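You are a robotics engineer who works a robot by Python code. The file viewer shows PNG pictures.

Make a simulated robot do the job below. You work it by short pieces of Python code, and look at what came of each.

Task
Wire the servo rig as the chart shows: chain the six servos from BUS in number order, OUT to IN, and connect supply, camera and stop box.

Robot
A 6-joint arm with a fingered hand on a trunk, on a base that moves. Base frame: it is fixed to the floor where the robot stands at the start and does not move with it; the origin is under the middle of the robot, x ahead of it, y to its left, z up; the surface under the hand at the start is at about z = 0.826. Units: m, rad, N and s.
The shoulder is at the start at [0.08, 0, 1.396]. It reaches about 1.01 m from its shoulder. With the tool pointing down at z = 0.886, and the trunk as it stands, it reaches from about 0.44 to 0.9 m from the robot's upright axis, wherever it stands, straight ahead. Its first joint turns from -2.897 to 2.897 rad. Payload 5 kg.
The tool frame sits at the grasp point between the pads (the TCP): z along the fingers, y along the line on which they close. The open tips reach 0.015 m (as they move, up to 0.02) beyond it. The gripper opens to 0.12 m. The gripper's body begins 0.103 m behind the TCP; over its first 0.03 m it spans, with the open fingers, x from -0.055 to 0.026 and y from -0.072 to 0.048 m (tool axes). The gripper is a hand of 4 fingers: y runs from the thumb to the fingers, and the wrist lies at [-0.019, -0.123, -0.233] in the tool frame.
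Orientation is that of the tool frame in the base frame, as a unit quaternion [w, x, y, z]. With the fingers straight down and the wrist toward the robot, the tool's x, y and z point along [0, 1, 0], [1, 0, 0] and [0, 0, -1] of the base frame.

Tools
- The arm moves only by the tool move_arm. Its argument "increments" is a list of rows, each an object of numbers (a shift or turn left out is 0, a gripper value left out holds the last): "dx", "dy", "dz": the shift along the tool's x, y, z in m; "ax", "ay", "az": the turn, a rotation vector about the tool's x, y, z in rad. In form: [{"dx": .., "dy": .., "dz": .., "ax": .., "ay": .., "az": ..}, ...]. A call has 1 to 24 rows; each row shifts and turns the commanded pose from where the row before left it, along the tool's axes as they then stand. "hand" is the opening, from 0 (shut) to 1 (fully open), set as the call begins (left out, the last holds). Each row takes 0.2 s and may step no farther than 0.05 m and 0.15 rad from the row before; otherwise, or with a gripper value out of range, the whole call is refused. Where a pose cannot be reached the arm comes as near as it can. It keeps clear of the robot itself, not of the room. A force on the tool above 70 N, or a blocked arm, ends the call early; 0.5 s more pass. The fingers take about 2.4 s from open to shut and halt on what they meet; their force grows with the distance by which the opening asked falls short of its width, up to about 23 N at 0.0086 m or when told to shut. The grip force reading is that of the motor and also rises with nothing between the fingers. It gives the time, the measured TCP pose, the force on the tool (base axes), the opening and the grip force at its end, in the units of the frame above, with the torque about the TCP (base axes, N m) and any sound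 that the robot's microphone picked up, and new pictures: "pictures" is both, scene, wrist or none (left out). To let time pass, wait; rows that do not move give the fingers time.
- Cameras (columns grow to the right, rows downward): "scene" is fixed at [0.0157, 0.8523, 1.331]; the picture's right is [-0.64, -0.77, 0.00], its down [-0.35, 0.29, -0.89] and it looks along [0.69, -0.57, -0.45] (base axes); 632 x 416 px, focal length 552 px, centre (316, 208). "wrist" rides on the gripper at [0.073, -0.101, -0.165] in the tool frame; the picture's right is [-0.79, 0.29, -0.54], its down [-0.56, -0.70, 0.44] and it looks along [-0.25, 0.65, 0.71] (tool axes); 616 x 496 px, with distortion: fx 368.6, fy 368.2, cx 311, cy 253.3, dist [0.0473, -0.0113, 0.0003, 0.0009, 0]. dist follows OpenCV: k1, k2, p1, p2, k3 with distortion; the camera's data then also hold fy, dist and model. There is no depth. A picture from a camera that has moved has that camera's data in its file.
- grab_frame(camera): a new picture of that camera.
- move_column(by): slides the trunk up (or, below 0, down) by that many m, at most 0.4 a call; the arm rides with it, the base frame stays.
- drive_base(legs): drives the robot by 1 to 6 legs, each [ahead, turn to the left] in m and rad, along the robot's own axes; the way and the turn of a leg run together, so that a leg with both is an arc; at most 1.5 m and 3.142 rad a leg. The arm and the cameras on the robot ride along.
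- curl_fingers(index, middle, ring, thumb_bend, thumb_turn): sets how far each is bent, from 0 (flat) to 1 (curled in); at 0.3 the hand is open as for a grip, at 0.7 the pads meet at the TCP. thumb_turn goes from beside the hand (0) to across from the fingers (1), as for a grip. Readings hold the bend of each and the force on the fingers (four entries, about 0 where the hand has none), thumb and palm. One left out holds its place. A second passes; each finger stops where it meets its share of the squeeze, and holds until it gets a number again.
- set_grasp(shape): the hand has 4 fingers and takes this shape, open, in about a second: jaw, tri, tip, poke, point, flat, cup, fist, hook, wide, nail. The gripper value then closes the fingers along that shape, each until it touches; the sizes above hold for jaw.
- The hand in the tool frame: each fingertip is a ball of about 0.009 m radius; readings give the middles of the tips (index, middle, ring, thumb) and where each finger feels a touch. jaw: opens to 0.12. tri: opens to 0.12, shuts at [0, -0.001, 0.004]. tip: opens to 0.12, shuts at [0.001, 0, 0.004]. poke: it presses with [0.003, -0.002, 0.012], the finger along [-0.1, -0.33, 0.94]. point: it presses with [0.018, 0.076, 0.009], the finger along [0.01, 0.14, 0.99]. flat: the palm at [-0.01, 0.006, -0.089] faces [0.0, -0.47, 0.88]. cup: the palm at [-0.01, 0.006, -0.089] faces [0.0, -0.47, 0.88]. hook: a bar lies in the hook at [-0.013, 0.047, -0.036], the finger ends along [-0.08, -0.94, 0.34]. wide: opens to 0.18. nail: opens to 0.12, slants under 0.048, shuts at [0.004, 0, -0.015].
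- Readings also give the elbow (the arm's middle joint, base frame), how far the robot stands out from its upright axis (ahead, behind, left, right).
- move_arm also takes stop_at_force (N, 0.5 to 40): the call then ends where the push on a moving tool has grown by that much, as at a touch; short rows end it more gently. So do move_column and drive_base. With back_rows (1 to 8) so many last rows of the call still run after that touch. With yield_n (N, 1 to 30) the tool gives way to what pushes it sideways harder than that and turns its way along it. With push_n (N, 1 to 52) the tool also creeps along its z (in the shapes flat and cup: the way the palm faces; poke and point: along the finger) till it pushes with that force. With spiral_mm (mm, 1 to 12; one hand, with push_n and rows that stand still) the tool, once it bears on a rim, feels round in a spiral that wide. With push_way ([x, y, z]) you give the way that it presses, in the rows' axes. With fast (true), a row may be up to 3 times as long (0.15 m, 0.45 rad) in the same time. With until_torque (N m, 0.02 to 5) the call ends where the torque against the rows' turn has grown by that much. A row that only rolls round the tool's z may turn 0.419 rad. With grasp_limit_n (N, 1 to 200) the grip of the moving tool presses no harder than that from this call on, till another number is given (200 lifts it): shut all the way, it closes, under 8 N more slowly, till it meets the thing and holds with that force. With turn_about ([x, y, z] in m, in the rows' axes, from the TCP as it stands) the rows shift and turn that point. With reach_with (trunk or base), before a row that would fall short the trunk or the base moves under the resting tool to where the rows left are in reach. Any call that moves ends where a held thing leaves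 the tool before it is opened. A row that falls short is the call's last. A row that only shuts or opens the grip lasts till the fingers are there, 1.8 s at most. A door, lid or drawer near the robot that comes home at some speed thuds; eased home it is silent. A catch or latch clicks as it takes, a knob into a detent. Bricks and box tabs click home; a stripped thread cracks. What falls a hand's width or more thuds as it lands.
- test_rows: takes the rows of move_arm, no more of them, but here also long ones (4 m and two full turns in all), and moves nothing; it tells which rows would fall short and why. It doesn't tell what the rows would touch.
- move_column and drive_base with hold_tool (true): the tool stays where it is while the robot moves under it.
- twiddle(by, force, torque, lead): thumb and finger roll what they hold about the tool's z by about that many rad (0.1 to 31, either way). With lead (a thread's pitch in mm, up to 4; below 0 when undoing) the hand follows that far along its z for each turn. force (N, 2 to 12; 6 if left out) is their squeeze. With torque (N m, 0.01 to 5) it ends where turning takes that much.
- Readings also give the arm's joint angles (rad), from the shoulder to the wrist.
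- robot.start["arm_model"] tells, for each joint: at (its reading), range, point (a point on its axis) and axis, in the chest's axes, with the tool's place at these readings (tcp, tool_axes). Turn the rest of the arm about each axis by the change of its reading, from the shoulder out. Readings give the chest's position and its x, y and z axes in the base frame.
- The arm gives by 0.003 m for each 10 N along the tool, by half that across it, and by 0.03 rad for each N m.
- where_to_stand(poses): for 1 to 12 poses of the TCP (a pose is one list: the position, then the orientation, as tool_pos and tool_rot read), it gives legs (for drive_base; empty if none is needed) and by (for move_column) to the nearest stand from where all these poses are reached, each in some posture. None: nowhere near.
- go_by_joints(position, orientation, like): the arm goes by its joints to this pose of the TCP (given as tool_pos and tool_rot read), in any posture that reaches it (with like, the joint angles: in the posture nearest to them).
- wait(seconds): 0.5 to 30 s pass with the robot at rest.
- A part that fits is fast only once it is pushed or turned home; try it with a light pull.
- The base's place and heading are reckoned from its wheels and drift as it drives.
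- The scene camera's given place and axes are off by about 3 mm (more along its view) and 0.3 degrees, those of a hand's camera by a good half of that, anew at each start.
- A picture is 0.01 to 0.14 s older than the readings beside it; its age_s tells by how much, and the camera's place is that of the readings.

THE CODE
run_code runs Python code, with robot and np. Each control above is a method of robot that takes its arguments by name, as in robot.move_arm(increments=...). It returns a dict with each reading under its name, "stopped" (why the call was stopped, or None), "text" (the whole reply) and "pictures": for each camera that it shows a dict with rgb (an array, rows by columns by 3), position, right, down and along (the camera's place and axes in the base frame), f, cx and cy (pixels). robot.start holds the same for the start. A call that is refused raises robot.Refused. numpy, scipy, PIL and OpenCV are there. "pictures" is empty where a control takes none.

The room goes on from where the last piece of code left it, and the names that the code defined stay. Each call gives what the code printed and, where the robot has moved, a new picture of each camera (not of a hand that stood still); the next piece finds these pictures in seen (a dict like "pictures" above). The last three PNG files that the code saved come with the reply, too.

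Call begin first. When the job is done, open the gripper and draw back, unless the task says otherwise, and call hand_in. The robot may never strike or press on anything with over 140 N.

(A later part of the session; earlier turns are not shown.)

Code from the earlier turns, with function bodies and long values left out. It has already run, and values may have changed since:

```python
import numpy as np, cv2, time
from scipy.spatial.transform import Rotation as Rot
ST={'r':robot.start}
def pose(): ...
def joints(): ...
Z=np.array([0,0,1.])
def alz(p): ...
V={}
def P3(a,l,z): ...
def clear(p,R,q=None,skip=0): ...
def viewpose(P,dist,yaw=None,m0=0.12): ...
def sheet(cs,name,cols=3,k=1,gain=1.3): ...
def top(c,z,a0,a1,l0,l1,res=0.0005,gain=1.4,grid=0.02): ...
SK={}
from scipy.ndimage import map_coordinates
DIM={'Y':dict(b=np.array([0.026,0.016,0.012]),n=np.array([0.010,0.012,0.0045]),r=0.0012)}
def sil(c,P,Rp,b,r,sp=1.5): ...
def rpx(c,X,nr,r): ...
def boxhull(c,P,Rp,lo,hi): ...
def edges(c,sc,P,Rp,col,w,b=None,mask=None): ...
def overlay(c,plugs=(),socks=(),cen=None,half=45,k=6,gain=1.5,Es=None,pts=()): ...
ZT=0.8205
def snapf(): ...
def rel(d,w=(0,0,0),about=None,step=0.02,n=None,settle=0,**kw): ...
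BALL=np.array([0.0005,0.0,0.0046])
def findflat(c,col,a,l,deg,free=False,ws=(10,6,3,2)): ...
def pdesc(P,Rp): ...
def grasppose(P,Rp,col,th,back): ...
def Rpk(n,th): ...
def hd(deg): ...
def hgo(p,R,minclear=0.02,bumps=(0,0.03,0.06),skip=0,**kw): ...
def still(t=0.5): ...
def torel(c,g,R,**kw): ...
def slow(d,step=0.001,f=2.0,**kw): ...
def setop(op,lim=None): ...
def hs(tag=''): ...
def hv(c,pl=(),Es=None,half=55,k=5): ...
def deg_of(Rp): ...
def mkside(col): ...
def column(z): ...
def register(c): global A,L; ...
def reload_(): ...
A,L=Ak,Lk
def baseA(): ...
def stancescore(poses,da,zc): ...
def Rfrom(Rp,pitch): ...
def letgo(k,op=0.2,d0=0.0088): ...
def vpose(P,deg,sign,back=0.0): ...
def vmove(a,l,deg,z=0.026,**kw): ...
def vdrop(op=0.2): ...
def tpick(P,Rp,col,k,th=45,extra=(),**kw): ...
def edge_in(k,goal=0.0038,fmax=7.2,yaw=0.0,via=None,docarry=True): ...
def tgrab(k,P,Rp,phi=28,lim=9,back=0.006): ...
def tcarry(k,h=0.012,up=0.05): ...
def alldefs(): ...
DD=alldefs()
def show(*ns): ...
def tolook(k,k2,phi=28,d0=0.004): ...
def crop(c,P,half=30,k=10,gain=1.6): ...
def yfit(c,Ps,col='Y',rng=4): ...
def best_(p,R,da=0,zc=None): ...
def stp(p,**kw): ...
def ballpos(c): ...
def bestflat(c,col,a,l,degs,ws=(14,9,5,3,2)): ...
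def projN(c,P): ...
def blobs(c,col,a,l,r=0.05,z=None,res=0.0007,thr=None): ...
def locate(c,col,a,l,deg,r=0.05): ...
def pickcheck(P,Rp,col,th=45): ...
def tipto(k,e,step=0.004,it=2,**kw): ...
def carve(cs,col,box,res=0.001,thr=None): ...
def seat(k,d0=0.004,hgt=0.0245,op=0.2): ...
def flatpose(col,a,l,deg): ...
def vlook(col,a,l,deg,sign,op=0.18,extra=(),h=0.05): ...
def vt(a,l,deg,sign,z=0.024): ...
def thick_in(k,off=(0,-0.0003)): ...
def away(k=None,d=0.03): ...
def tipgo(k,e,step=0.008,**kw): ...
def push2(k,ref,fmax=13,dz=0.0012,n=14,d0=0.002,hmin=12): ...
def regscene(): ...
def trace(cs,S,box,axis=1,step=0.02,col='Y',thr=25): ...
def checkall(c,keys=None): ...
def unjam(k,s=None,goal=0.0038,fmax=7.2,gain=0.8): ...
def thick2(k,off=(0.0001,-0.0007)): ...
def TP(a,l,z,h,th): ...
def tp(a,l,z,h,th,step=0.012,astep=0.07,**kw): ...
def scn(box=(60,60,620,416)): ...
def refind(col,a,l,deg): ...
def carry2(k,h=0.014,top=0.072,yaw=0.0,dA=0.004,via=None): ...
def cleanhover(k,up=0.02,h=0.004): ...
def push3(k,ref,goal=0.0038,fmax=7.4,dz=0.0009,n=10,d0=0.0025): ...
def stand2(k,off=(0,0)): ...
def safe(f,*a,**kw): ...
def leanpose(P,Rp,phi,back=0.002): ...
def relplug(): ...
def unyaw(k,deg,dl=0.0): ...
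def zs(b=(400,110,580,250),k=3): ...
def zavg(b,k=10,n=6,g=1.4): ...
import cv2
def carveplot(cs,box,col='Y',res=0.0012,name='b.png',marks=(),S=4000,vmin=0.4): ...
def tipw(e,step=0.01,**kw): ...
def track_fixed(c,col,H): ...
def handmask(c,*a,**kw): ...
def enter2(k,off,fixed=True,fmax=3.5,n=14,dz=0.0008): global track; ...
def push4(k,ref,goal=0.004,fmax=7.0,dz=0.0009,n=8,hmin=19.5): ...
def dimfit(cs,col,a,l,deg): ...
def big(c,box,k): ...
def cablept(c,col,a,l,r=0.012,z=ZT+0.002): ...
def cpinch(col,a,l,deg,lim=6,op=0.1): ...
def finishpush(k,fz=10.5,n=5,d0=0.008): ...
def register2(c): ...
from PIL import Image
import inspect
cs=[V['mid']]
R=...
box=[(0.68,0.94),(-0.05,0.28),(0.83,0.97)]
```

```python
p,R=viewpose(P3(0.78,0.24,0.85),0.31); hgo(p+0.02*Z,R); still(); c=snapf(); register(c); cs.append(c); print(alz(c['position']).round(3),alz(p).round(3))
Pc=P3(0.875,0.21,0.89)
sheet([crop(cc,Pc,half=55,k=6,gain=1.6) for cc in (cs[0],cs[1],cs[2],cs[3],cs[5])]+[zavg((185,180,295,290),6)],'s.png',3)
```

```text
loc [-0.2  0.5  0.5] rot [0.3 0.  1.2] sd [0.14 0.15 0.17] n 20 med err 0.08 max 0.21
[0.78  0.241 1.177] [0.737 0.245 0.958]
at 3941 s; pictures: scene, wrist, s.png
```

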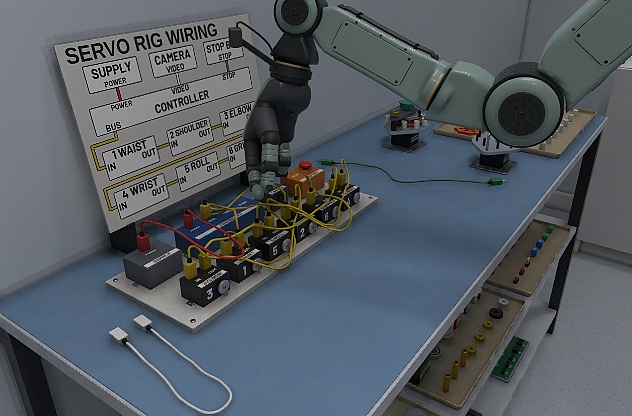

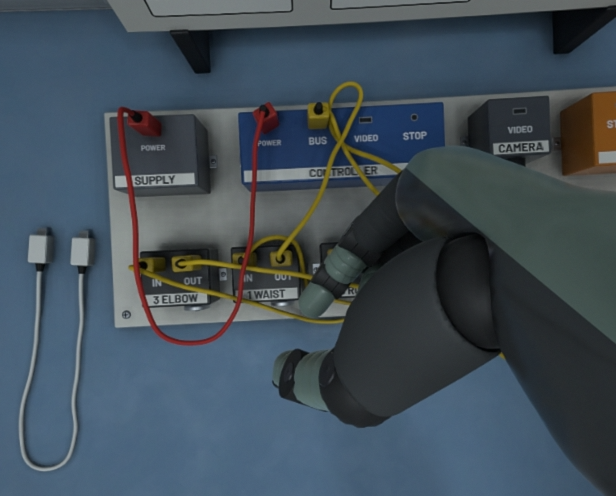

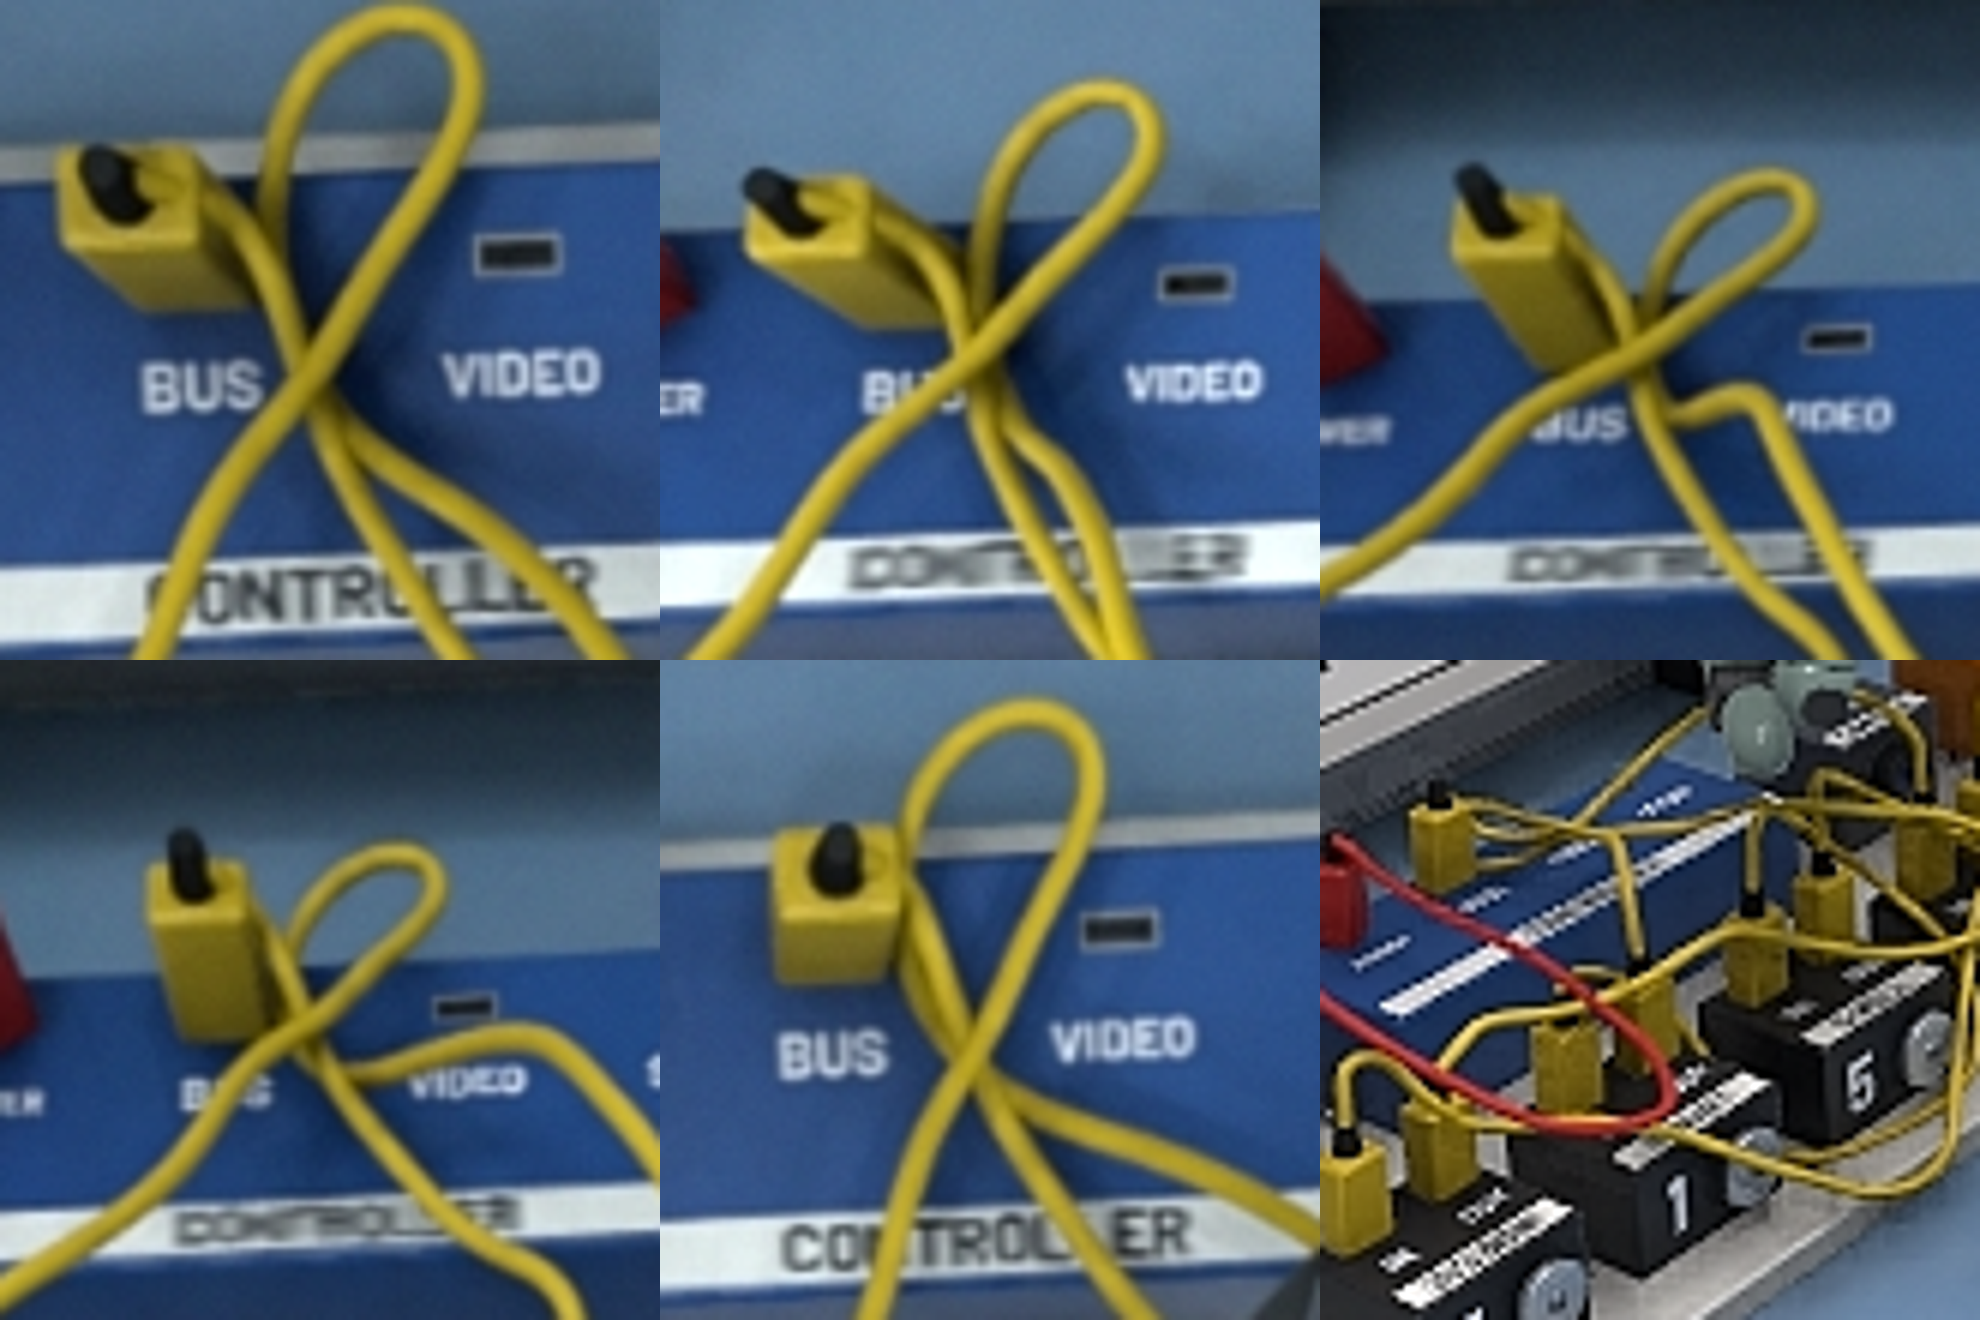

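```python
rel(0.03*Z)
DIM['W']={'b':np.array([0.025,0.0153,0.0117]),'n':np.array([0.007,0.0083,0.0025]),'r':0.0012}
cw=[]
p,R=viewpose(P3(0.80,0.475,0.83),0.30); print(alz(p)); hgo(p,R); still(); c=snapf(); register(c); cw.append(c)
top(c,0.827,0.55,0.88,0.38,0.56,res=0.0003).save('t.png')
show('vlook'); show('pregrasp'); show('findflat')
```

```text
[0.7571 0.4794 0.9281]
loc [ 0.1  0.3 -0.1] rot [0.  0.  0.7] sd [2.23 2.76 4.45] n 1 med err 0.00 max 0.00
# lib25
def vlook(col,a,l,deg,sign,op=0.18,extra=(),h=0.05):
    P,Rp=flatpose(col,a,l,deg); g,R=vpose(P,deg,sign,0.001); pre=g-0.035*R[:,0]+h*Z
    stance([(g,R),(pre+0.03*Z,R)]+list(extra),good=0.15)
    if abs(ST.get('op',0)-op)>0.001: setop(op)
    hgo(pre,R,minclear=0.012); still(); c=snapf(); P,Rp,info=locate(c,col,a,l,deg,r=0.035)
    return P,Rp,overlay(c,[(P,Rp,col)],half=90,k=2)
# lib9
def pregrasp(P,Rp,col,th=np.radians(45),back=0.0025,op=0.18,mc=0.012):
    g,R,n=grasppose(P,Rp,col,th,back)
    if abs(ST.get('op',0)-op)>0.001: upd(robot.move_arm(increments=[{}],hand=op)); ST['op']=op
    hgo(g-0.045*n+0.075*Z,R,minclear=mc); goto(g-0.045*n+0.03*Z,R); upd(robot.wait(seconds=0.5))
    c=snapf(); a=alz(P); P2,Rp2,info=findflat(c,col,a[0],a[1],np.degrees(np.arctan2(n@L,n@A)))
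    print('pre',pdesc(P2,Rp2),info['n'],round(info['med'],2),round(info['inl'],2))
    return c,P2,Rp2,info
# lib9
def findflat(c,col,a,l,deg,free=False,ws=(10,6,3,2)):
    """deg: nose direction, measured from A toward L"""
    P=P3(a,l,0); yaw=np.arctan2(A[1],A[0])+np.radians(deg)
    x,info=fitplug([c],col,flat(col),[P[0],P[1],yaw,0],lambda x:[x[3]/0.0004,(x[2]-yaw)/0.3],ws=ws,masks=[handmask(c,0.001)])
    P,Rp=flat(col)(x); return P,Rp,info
at 3945 s; pictures: scene, wrist, t.png
```

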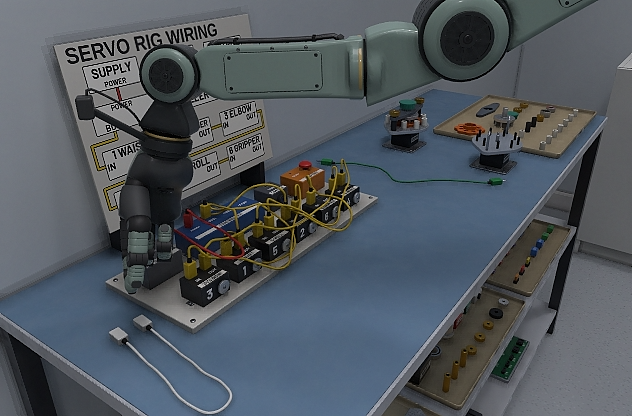

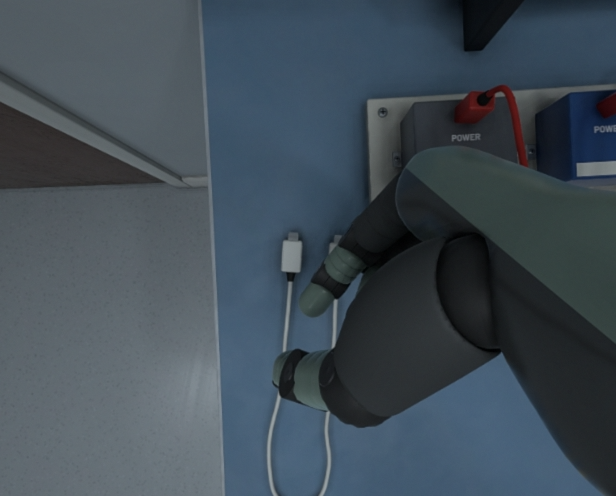

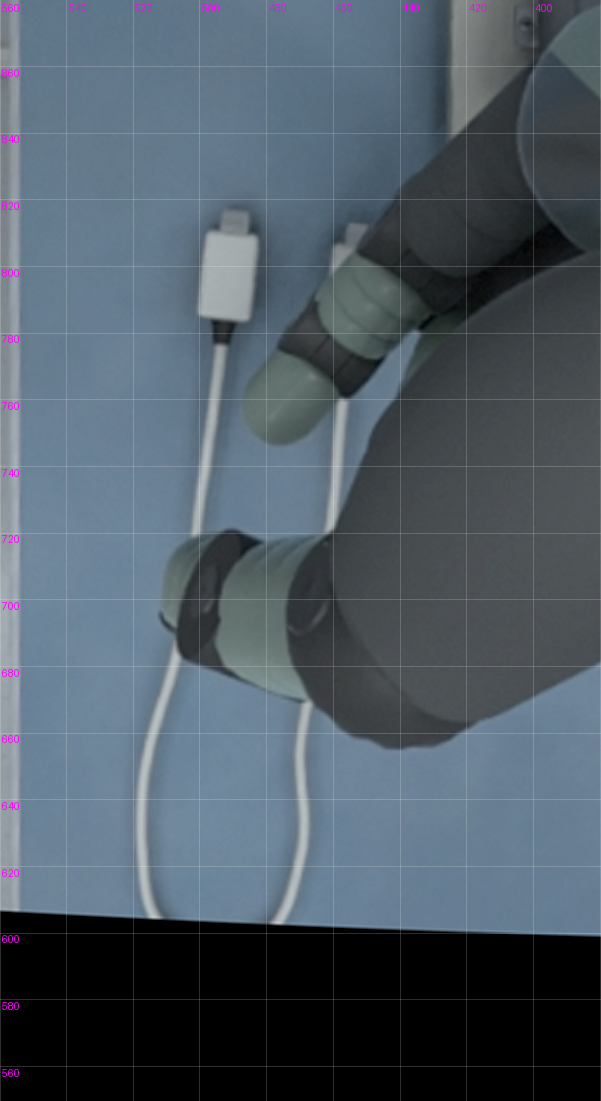

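```python
for a_,l_ in ((0.797,0.491),(0.794,0.454)):
    P,Rp=flatpose('W',a_,l_,-3); pickcheck(P,Rp,'W',45)
    for sg in (1,-1):
        g,R=vpose(P,-3,sg,0.001); print(sg,clear(g,R,None,6),[round(float(stancescore([(g,R)],aa-baseA(),zc)),2) for aa,zc in ((0,1.45),(0.11,1.45),(0.11,1.36))])
show('vpose'); show('vpick'); show('vmove'); show('vdrop'); show('score')
```

```text
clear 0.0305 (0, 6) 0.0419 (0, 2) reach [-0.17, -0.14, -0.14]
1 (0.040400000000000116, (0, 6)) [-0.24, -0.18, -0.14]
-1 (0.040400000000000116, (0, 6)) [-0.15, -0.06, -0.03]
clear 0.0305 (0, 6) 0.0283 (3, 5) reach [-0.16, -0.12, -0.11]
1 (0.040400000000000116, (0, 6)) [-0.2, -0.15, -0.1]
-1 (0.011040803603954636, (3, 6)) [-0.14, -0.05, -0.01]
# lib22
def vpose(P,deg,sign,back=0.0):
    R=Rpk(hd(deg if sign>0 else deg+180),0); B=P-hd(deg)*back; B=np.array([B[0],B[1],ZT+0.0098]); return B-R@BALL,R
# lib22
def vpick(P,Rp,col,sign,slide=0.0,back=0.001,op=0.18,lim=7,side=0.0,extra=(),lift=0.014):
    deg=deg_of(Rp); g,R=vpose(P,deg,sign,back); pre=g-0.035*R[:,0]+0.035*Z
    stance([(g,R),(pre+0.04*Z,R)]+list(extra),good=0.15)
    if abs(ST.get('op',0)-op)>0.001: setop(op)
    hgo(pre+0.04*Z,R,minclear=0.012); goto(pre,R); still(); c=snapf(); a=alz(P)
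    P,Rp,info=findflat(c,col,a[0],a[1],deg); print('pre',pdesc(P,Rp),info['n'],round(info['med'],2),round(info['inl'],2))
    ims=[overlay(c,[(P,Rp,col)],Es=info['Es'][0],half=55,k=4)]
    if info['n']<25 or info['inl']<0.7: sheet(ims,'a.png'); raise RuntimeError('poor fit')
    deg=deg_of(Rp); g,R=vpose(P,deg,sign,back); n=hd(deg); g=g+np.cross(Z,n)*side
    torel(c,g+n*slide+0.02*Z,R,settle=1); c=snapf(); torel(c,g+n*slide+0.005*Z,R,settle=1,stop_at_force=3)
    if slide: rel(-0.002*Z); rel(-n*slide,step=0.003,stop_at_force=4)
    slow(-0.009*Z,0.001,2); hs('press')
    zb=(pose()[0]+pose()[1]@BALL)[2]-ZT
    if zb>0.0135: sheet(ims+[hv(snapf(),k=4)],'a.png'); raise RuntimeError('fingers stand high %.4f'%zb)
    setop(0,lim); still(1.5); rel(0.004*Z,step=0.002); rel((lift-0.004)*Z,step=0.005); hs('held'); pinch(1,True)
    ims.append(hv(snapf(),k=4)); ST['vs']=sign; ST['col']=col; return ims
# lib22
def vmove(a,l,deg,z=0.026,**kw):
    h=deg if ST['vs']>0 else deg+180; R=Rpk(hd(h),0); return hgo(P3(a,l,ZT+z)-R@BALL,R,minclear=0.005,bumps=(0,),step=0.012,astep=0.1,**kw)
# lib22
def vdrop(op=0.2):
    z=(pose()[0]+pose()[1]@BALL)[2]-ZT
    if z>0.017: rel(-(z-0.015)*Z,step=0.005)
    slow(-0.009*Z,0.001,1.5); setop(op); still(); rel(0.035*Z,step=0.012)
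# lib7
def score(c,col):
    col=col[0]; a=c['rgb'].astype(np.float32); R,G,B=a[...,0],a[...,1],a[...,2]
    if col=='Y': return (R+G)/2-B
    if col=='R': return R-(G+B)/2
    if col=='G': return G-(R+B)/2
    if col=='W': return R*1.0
at 3945 s; pictures: none, as the robot has not moved
```

```python
show('stancescore'); show('drive')
for a_,l_ in ((0.797,0.491),(0.794,0.454)):
    P,Rp=flatpose('W',a_,l_,-3)
    for th in (45,35):
        g,R,n=grasppose(P,Rp,'W',np.radians(th),0.004)
        print(l_,'tilt',th,[round(float(stancescore([(g,R)],0,zc)),2) for zc in (1.3,1.24,1.18,1.12)])
    for sg in (1,-1):
        g,R=vpose(P,-3,sg,0.001); print(l_,sg,[round(float(stancescore([(g,R)],0,zc)),2) for zc in (1.3,1.24,1.18,1.12)])
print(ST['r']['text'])
```

```text
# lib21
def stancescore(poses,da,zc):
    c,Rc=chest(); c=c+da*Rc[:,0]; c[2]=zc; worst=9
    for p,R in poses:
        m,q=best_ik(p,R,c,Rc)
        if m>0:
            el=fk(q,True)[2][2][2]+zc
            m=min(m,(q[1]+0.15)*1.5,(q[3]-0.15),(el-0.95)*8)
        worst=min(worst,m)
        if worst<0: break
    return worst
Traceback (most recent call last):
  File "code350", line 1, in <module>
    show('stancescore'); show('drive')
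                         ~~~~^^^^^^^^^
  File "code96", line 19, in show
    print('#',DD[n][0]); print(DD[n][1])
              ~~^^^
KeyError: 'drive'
at 3945 s; pictures: none, as the robot has not moved
```

```python
for a_,l_ in ((0.797,0.491),(0.794,0.454)):
    P,Rp=flatpose('W',a_,l_,-3)
    for th in (45,35):
        g,R,n=grasppose(P,Rp,'W',np.radians(th),0.004)
        print(l_,'tilt',th,[round(float(stancescore([(g,R)],0,zc)),2) for zc in (1.3,1.24,1.18,1.12)])
    for sg in (1,-1):
        g,R=vpose(P,-3,sg,0.001); print(l_,sg,[round(float(stancescore([(g,R)],0,zc)),2) for zc in (1.3,1.24,1.18,1.12)])
print(ST['r']['text'])
P,Rp=flatpose('W',0.794,0.454,-3); g,R,n=grasppose(P,Rp,'W',np.radians(45),0.004)
q=Rot.from_matrix(R).as_quat()[[3,0,1,2]]
print(robot.where_to_stand(poses=[list(map(float,np.r_[g,q]))])['text'])
```

```text
0.491 tilt 45 [-0.07, -0.04, -0.03, -0.02]
0.491 tilt 35 [-0.07, -0.06, -0.04, -0.03]
0.491 1 [-0.12, -0.11, -0.09, -0.08]
0.491 -1 [-0.01, 0.38, 0.53, 0.33]
0.454 tilt 45 [-0.04, -0.02, 0.06, 0.16]
0.454 tilt 35 [-0.05, -0.03, -0.01, 0.17]
0.454 1 [-0.11, -0.09, -0.07, -0.06]
0.454 -1 [0.43, 0.6, 0.38, 0.08]
time: 3945.2
tool_pos: [0.5857, 0.6784, 0.9284]
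tool_rot: [-0.364, 0.736, 0.561, -0.106]
contact_force: [0.1, 0.0, 0.7]
mean force: [-0.17, 0.14, 0.32]
moment: [-0.02, -0.01, 0.0]
gripper_width: 0.0249
gripper_force: 0.2
shape: tip
bend: [0.61, 0.93, 0.95, 0.62, 1.0]
finger forces: [0.0, 0.0, 0.0, 0.2, 0.0, 0.1]
fingertips: [[0.0007, 0.0207, 0.0047], [-0.0109, -0.0042, -0.0556], [-0.0335, -0.007, -0.0656], [-0.0005, -0.0214, 0.0028]]
joint angles: [-0.579, 0.901, 0.0, 0.628, 0.18, -1.323, 1.204]
elbow: [0.3997, 0.3178, 1.2237]
trunk travel left (down, up): [-0.727, 0.113]
robot x, y, heading: [0.1045, 0.0318, 0.292]
stands out: [0.739, 0.296, 0.505, 0.338]
chest position: [0.1053, 0.0303, 1.4465]
chest axes: [[0.957, 0.2902, 0.0], [-0.2902, 0.957, 0.0], [0.0, 0.0, 1.0]]
legs: [[0.0, -1.571], [-0.225, 0.0], [0.0, 1.571]]
by: -0.3
at 3945 s; pictures: scene, wrist
```

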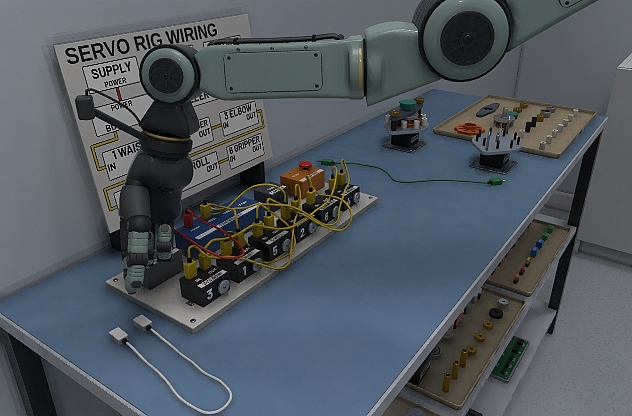

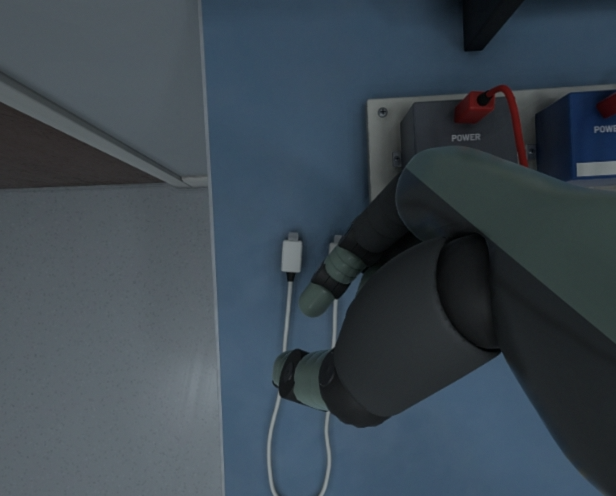

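```python
rel(0.05*Z-0.05*A,step=0.02)
R177=Rpk(hd(177),0); pw=P3(0.72,0.46,0.99)
print([round(float(stancescore([(pw,R177)],0,zc)),2) for zc in (1.45,1.38,1.3,1.24)],[round(float(stancescore([pose()],0,zc)),2) for zc in (1.45,1.38,1.3,1.24)])
column(1.38)
hgo(pw,R177); still(); print(joints().round(2))
scn()
```

```text
[0.57, 0.42, 0.28, 0.19] [0.41, 0.24, 0.08, -0.01]
chest z 1.3824 [-0.621, 0.782, 0.0, 1.199, 0.169, -1.761, 1.323]
[-0.55  0.78  0.    1.21  0.52 -1.58 -0.85]
at 3953 s; pictures: scene, wrist
```

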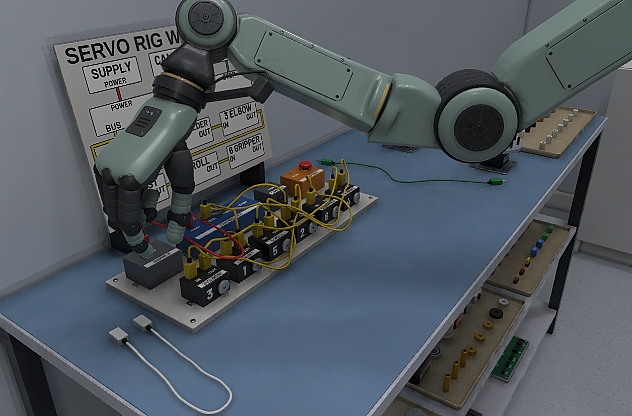

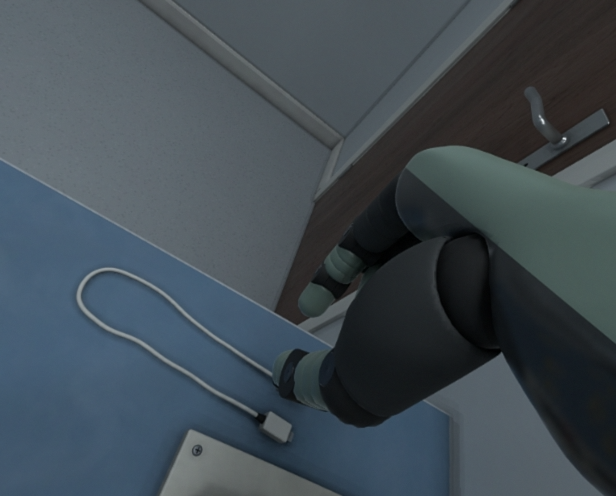

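```python
setop(0.16)
hgo(P3(0.775,0.48,0.92),R177); column(1.27)
cw=[]
for a_,l_,z_ in ((0.825,0.485,0.875),(0.83,0.47,0.86),(0.80,0.50,0.875)):
    try:
        hgo(P3(a_,l_,z_),R177,minclear=0.012); still(); c=snapf(); cw.append(c)
    except Exception as e: print(str(e)[:150])
ims=[]
for c in cw:
    P,Rp,info=findflat(c,'W',0.797,0.491,-3); print(pdesc(P,Rp),info['n'],info['med'],info['inl'])
    ims.append(overlay(c,[(P,Rp,'W')],Es=info['Es'][0],half=45,k=7,gain=1.2))
sheet(ims,'s.png',3)
```

```text
chest z 1.2678 [-0.536, 0.997, 0.0, 0.911, 0.524, -1.518, -0.906]
no path (np.float64(-0.009491904110409056), (0.04149999999999999, (0, 0)), 0.03, 1, array([-0.5073,  1.3471,  0.    ,  0.0349,  0.6085, -1.0698, -1.22
no path (np.float64(-0.009633952309246751), (0.022829425588777263, (4, 6)), 0, 2, array([-0.4864,  1.1464,  0.    ,  0.4197,  0.5671, -1.2418, -1.1233
A 0.7992 L 0.4972 z 0.8263 deg -5.2 32 0.10348591848149774 0.9090909090909091
at 3960 s; pictures: scene, wrist, s.png
```

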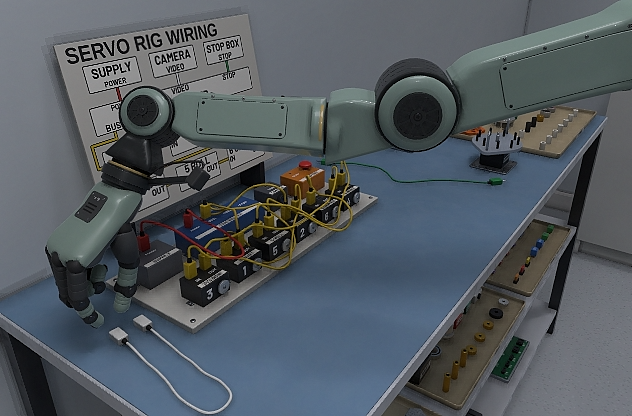

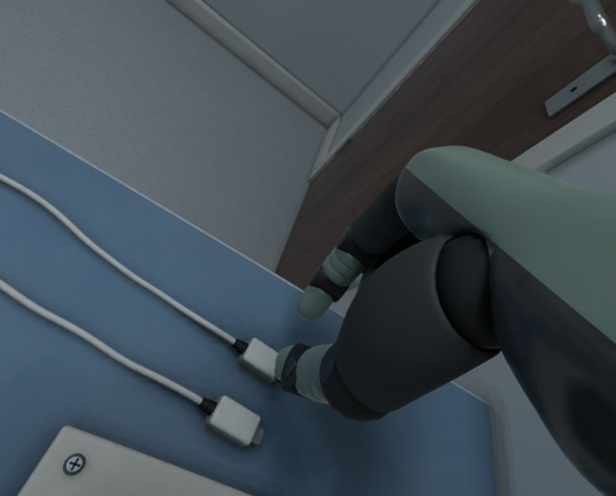

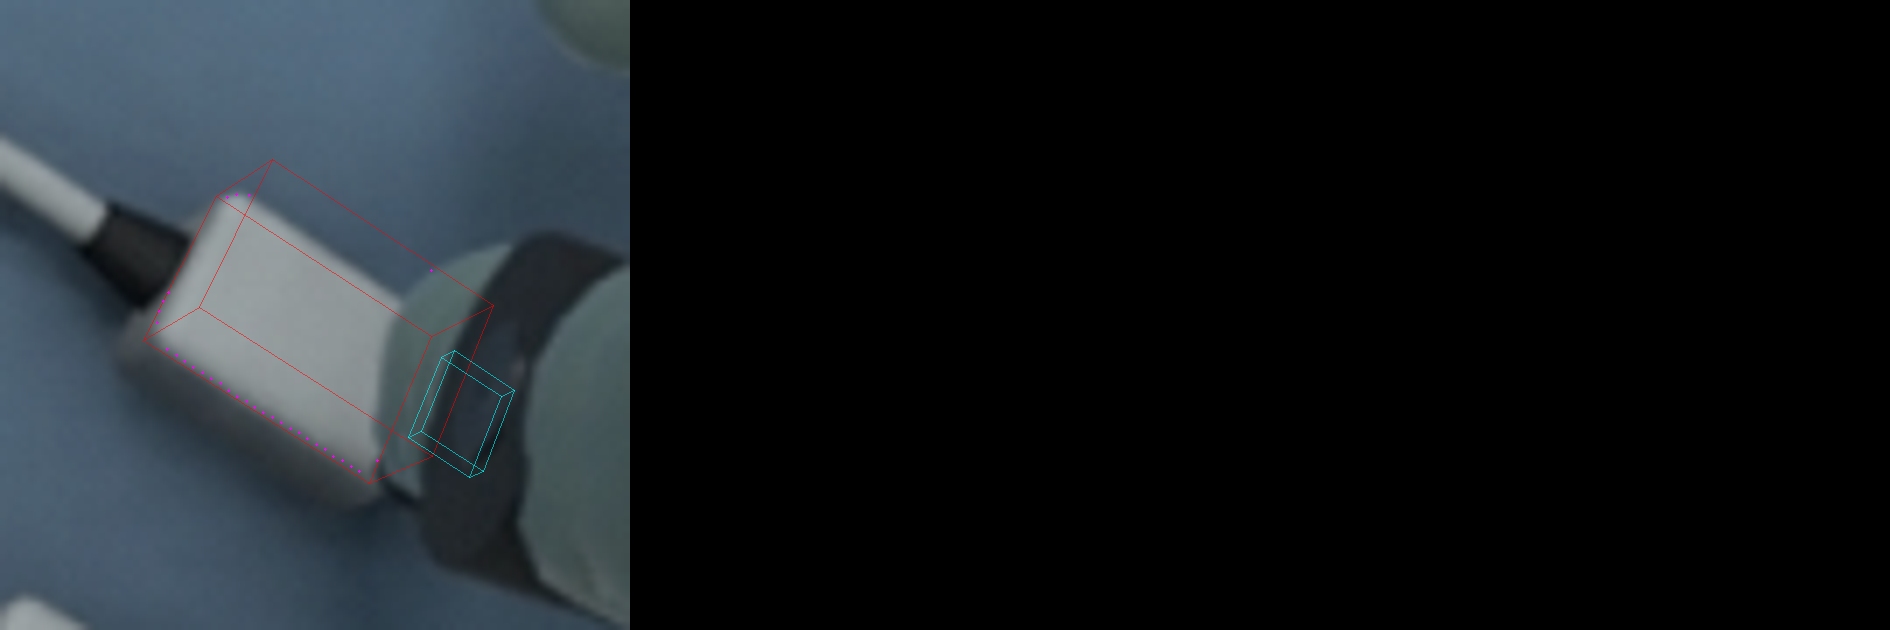

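```python
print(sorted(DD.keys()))
for n in ['fitplug','edges','silh','outline']:
    if n in DD: show(n)
```

```text
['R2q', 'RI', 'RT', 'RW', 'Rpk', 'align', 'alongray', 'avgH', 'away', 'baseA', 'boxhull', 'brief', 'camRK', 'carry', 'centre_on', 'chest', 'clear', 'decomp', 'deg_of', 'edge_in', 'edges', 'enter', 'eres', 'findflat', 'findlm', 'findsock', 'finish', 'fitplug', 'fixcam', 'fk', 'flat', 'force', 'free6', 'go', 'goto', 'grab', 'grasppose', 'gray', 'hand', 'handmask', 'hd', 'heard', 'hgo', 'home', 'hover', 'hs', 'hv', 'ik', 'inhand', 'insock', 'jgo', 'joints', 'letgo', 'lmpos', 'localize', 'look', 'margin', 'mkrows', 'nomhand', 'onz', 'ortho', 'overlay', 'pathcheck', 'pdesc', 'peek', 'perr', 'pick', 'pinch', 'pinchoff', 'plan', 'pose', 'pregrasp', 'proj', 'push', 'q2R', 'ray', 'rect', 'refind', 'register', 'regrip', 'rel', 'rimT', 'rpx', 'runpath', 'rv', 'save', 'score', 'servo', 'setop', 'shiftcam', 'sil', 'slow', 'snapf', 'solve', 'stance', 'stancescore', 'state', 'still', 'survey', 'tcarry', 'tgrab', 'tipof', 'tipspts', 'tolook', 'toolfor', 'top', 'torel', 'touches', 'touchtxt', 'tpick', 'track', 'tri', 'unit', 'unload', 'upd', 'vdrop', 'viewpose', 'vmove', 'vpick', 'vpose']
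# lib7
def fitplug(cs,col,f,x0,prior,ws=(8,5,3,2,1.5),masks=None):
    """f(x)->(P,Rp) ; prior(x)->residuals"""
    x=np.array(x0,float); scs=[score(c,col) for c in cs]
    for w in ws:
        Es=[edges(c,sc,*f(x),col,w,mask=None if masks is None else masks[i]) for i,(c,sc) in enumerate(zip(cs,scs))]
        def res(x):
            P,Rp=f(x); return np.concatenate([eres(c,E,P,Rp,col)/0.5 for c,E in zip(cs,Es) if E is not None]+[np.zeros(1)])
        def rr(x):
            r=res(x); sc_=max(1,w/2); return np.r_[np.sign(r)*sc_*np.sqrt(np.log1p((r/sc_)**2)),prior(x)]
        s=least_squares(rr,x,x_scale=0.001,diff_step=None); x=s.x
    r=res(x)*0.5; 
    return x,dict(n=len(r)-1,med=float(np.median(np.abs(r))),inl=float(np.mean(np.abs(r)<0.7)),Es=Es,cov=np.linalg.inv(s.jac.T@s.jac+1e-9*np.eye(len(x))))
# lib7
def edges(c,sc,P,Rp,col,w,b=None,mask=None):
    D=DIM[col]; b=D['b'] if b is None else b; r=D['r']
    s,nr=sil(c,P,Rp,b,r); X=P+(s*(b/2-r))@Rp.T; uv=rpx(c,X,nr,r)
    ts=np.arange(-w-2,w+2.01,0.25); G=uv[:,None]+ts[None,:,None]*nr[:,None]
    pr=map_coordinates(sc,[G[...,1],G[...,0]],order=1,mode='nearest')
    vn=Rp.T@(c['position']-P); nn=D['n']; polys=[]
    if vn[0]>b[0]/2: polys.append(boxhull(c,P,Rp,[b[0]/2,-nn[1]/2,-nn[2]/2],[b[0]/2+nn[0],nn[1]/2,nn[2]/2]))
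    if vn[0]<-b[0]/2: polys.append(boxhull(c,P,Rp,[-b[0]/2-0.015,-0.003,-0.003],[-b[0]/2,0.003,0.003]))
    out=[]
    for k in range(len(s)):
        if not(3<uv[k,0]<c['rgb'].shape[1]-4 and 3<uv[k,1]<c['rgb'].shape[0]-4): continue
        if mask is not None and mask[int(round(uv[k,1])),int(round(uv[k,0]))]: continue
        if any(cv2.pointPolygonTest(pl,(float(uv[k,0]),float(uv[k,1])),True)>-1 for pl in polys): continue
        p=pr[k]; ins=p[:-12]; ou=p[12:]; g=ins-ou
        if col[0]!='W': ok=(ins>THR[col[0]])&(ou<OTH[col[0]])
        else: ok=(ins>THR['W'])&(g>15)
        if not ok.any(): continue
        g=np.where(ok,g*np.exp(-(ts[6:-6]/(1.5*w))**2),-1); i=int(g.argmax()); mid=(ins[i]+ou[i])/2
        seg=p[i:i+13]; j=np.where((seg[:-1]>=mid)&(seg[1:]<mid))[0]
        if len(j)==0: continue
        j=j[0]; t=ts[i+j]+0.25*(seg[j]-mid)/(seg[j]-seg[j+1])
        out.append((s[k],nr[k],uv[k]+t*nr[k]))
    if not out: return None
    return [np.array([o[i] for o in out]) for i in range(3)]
at 3960 s; pictures: none, as the robot has not moved
```

```python
c=cw[0]; a=c['rgb'].astype(float)
for nm,(u,v) in dict(top=(235,420),side=(228,437),table=(150,420),shadow=(222,447),plate=(120,470),cable=(130,363)).items(): print(nm,a[v-1:v+2,u-1:u+2].mean((0,1)).round(0))
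edges_old=edges if 'edges_old' not in globals() else edges_old
WM=['any']
def edgesW(c,P,Rp,col,w,b=None,mask=None):
    D=DIM[col]; b=D['b'] if b is None else b; r=D['r']
    s,nr=sil(c,P,Rp,b,r); X=P+(s*(b/2-r))@Rp.T; uv=rpx(c,X,nr,r)
    ts=np.arange(-w-2,w+2.01,0.25); G=uv[:,None]+ts[None,:,None]*nr[:,None]
    a=c['rgb'].astype(np.float32)
    tg=np.stack([-nr[:,1],nr[:,0]],1)
    pr=np.mean([np.stack([map_coordinates(a[...,j],[G[...,1]+o*tg[:,1:2],G[...,0]+o*tg[:,:1]],order=1,mode='nearest') for j in range(3)],-1) for o in (-0.8,0,0.8)],0)
    vn=Rp.T@(c['position']-P); nn=D['n']; polys=[]
    if vn[0]>b[0]/2: polys.append(boxhull(c,P,Rp,[b[0]/2,-nn[1]/2,-nn[2]/2],[b[0]/2+nn[0],nn[1]/2,nn[2]/2]))
    else: polys.append(boxhull(c,P,Rp,[b[0]/2,-nn[1]/2,-nn[2]/2],[b[0]/2+nn[0],nn[1]/2,nn[2]/2]))
    if vn[0]<-b[0]/2: polys.append(boxhull(c,P,Rp,[-b[0]/2-0.015,-0.003,-0.003],[-b[0]/2,0.003,0.003]))
    out=[]; wt=np.exp(-(ts[6:-6]/(1.5*w))**2)
    for k in range(len(s)):
        if not(3<uv[k,0]<a.shape[1]-4 and 3<uv[k,1]<a.shape[0]-4): continue
        if mask is not None and mask[int(round(uv[k,1])),int(round(uv[k,0]))]: continue
        if any(cv2.pointPolygonTest(pl,(float(uv[k,0]),float(uv[k,1])),True)>-1 for pl in polys): continue
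        p=pr[k]; br=p.mean(1); rb=p[:,0]/(p[:,2]+1); gb=p[:,1]/(p[:,2]+1)
        neutral=(rb>0.80)&(rb<1.06)&(br>30)
        blue=rb<0.72
        ok=neutral[:-12]&blue[12:]
        if ok.any():
            g=np.where(ok,(rb[:-12]-rb[12:])*wt,-1); i=int(g.argmax())
        elif WM[0]=='any':
            d=np.linalg.norm(p[:-12]-p[12:],axis=1); ok=neutral[:-12]&(d>22)
            if not ok.any(): continue
            g=np.where(ok,d*wt,-1); i=int(g.argmax())
        else: continue
        # sub-pixel: blend fraction along the colour difference
        seg=p[i:i+13]; dv=seg[0]-seg[12]; f=(seg-seg[12])@dv/(dv@dv)
        j=np.where((f[:-1]>=0.5)&(f[1:]<0.5))[0]
        if len(j)==0: continue
        j=j[0]; t=ts[i+j]+0.25*(f[j]-0.5)/(f[j]-f[j+1])
        out.append((s[k],nr[k],uv[k]+t*nr[k]))
    if not out: return None
    return [np.array([o[i] for o in out]) for i in range(3)]
def edges(c,sc,P,Rp,col,w,b=None,mask=None):
    if col[0]=='W': return edgesW(c,P,Rp,col,w,b,mask)
    return edges_old(c,sc,P,Rp,col,w,b=b,mask=mask)
WM[0]='blue'
ims=[]
for a_,l_ in ((0.797,0.491),(0.794,0.454)):
    P,Rp,info=findflat(c,'W',a_,l_,-3); print(pdesc(P,Rp),info['n'],info['med'],info['inl'])
    ims.append(overlay(c,[(P,Rp,'W')],Es=info['Es'][0],half=45,k=7,gain=1.5))
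sheet(ims,'s.png',2)
```

```text
top [132. 141. 142.]
side [45. 52. 54.]
table [ 65.  86. 104.]
shadow [48. 63. 78.]
plate [122. 129. 127.]
cable [143. 152. 154.]
A 0.7968 L 0.4932 z 0.8264 deg -6.2 30 0.0776867807400846 0.9032258064516129
A 0.7931 L 0.4554 z 0.8263 deg -6.3 68 0.13185493788537428 0.8985507246376812
at 3960 s; pictures: s.png
```

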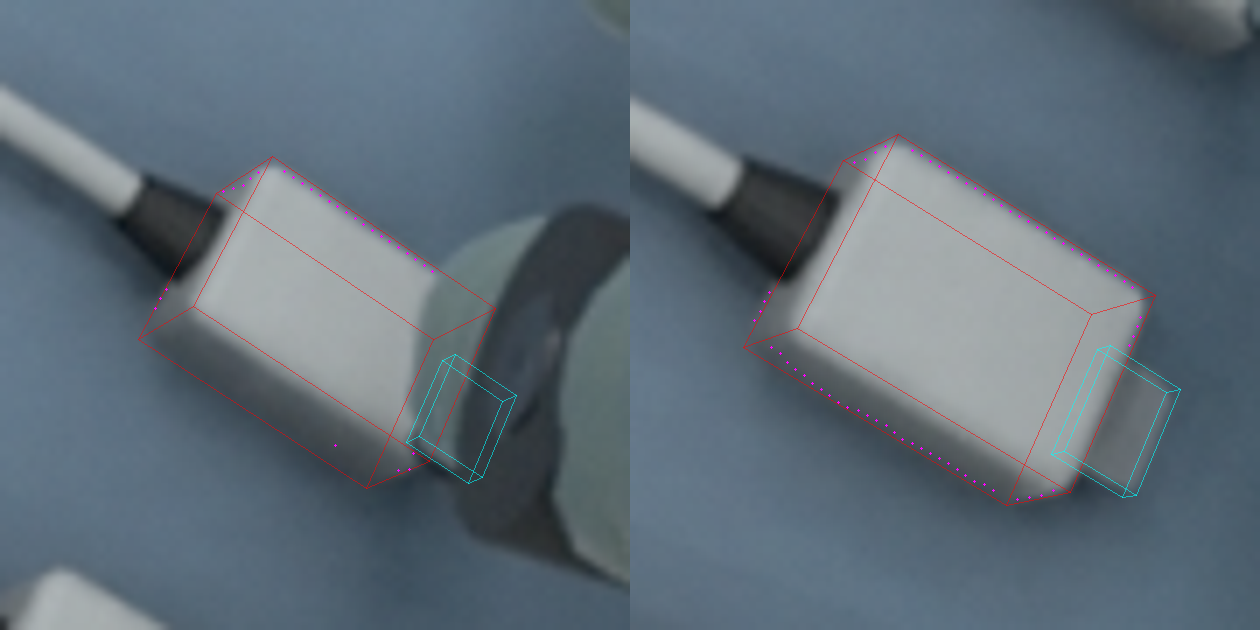

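```python
DIM['W']['n']=np.array([0.0067,0.0083,0.0025]); mkside('W')
column(1.23); still(); c=snapf()
P,Rp,info=findflat(c,'W',0.7968,0.4932,-6,ws=(5,3,2)); print(pdesc(P,Rp),info['n'],info['med'])
deg=deg_of(Rp); g,R=vpose(P,deg,-1,0.001)
torel(c,g+0.022*Z,R,settle=1,step=0.008); c=snapf()
P1,Rp1,info=findflat(c,'W',*alz(P)[:2],deg,ws=(4,2)); print(pdesc(P1,Rp1),info['n'],info['med'])
if info['n']>20 and np.linalg.norm(P1-P)<0.003: P=P1
g,R=vpose(P,deg,-1,0.001)
ims=[overlay(c,[(P,Rp,'W')],Es=info['Es'][0],half=55,k=5)]
r=torel(c,g+0.005*Z,R,settle=1,stop_at_force=3,step=0.004); print(r['stopped'])
slow(-0.009*Z,0.001,2); hs('press')
zb=(pose()[0]+pose()[1]@BALL)[2]-ZT; print(zb)
ims.append(hv(snapf(),k=5))
if zb<0.0135:
    setop(0,7); still(1.5); rel(0.004*Z,step=0.002); rel(0.012*Z,step=0.005); hs('held'); pinch(1,True); ST['vs']=-1; ST['col']='W'
    ims.append(hv(snapf(),k=5))
sheet(ims,'s.png',3)
```

```text
chest z 1.2336 [-0.541, 1.131, 0.0, 0.586, 0.532, -1.347, -0.993]
A 0.7968 L 0.4932 z 0.8265 deg -7.0 30 0.1449520288079943
A 0.7969 L 0.4917 z 0.8264 deg -6.0 31 0.06430718197301713
None
STOPPED: stopped in row 7: the force on the tool changed by as much as was asked; th
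press z 0.8368 F [-0.2 -0.3  1.5] ff [1.8, 0.0, 0.1, 0.0] w 0.0166 tips [0.002, 0.0174, 0.0054] [-0.0001, -0.02, 0.0048] ['touch: [[0.0052, 0.0207, 0.0156], -, -, -]']
0.011702370963303843
held z 0.8505 F [ 0.1 -0.3 -0.4] ff [7.6, 0.1, 0.0, 7.7] w 0.0092 tips [0.0016, 0.0138, 0.0062] [0.0012, -0.0161, 0.0018] ['touch: [[0.0023, 0.0062, 0.0052], -, -, [0.0009, -0.0088, 0.0032]]']
at 3972 s; pictures: scene, wrist, s.png
```

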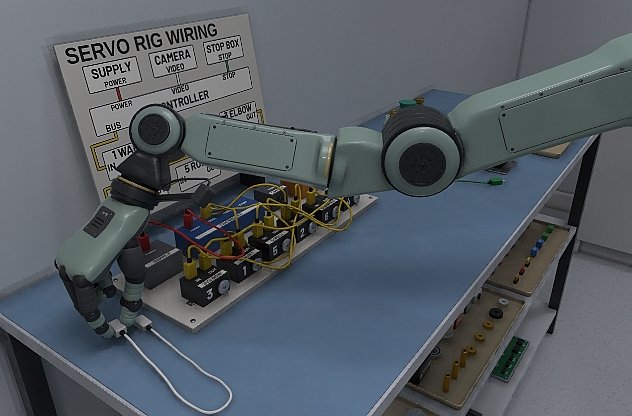

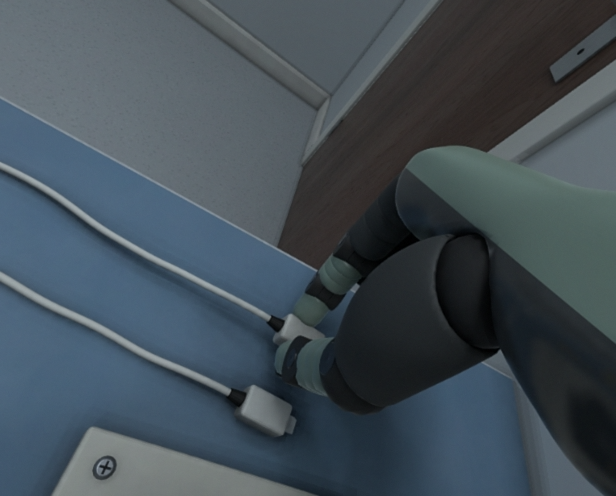

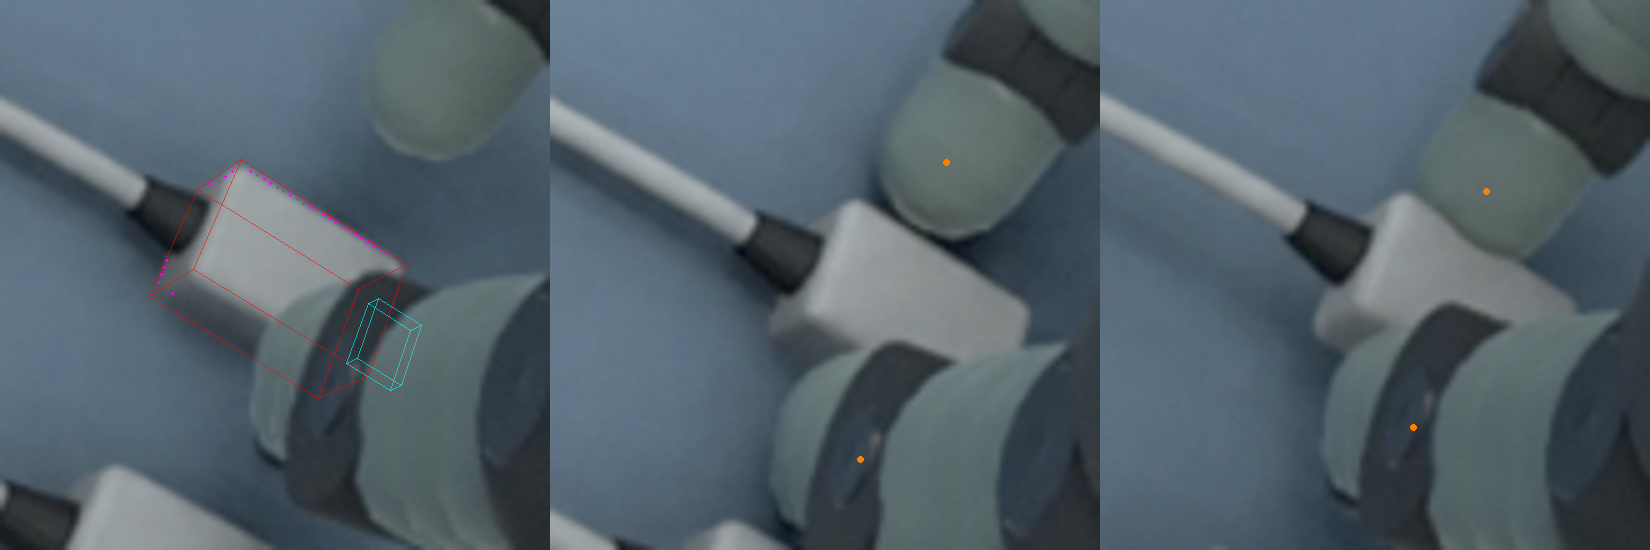

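```python
ST['tether']=True
rel(0.03*Z-0.03*A,step=0.01)
hgo(P3(0.70,0.48,0.92),Rpk(hd(174),0),step=0.012,bumps=(0,)); column(1.38)
ims=[zs((60,200,400,416),2)]
hgo(P3(0.58,0.40,0.99),Rpk(hd(150),0),step=0.012,bumps=(0,)); still(); ims.append(zs((60,200,400,416),2))
hgo(P3(0.54,0.26,0.95),Rpk(hd(120),0),step=0.012,bumps=(0,)); still(); ims.append(zs((60,200,400,416),2)); hs('held')
sheet(ims,'s.png',2)
```

```text
chest z 1.3781 [-0.6, 0.695, 0.0, 1.175, 0.478, -1.431, -0.822]
held z 0.9496 F [ 0.   0.3 -0.3] ff [7.6, 0.0, 0.0, 7.6] w 0.0077 tips [0.0016, 0.0138, 0.0062] [-0.0006, -0.0168, 0.0049] ['touch: [[0.0019, 0.0071, 0.0061], -, -, [0.0004, -0.0094, 0.0047]]']
at 3987 s; pictures: scene, wrist, s.png
```

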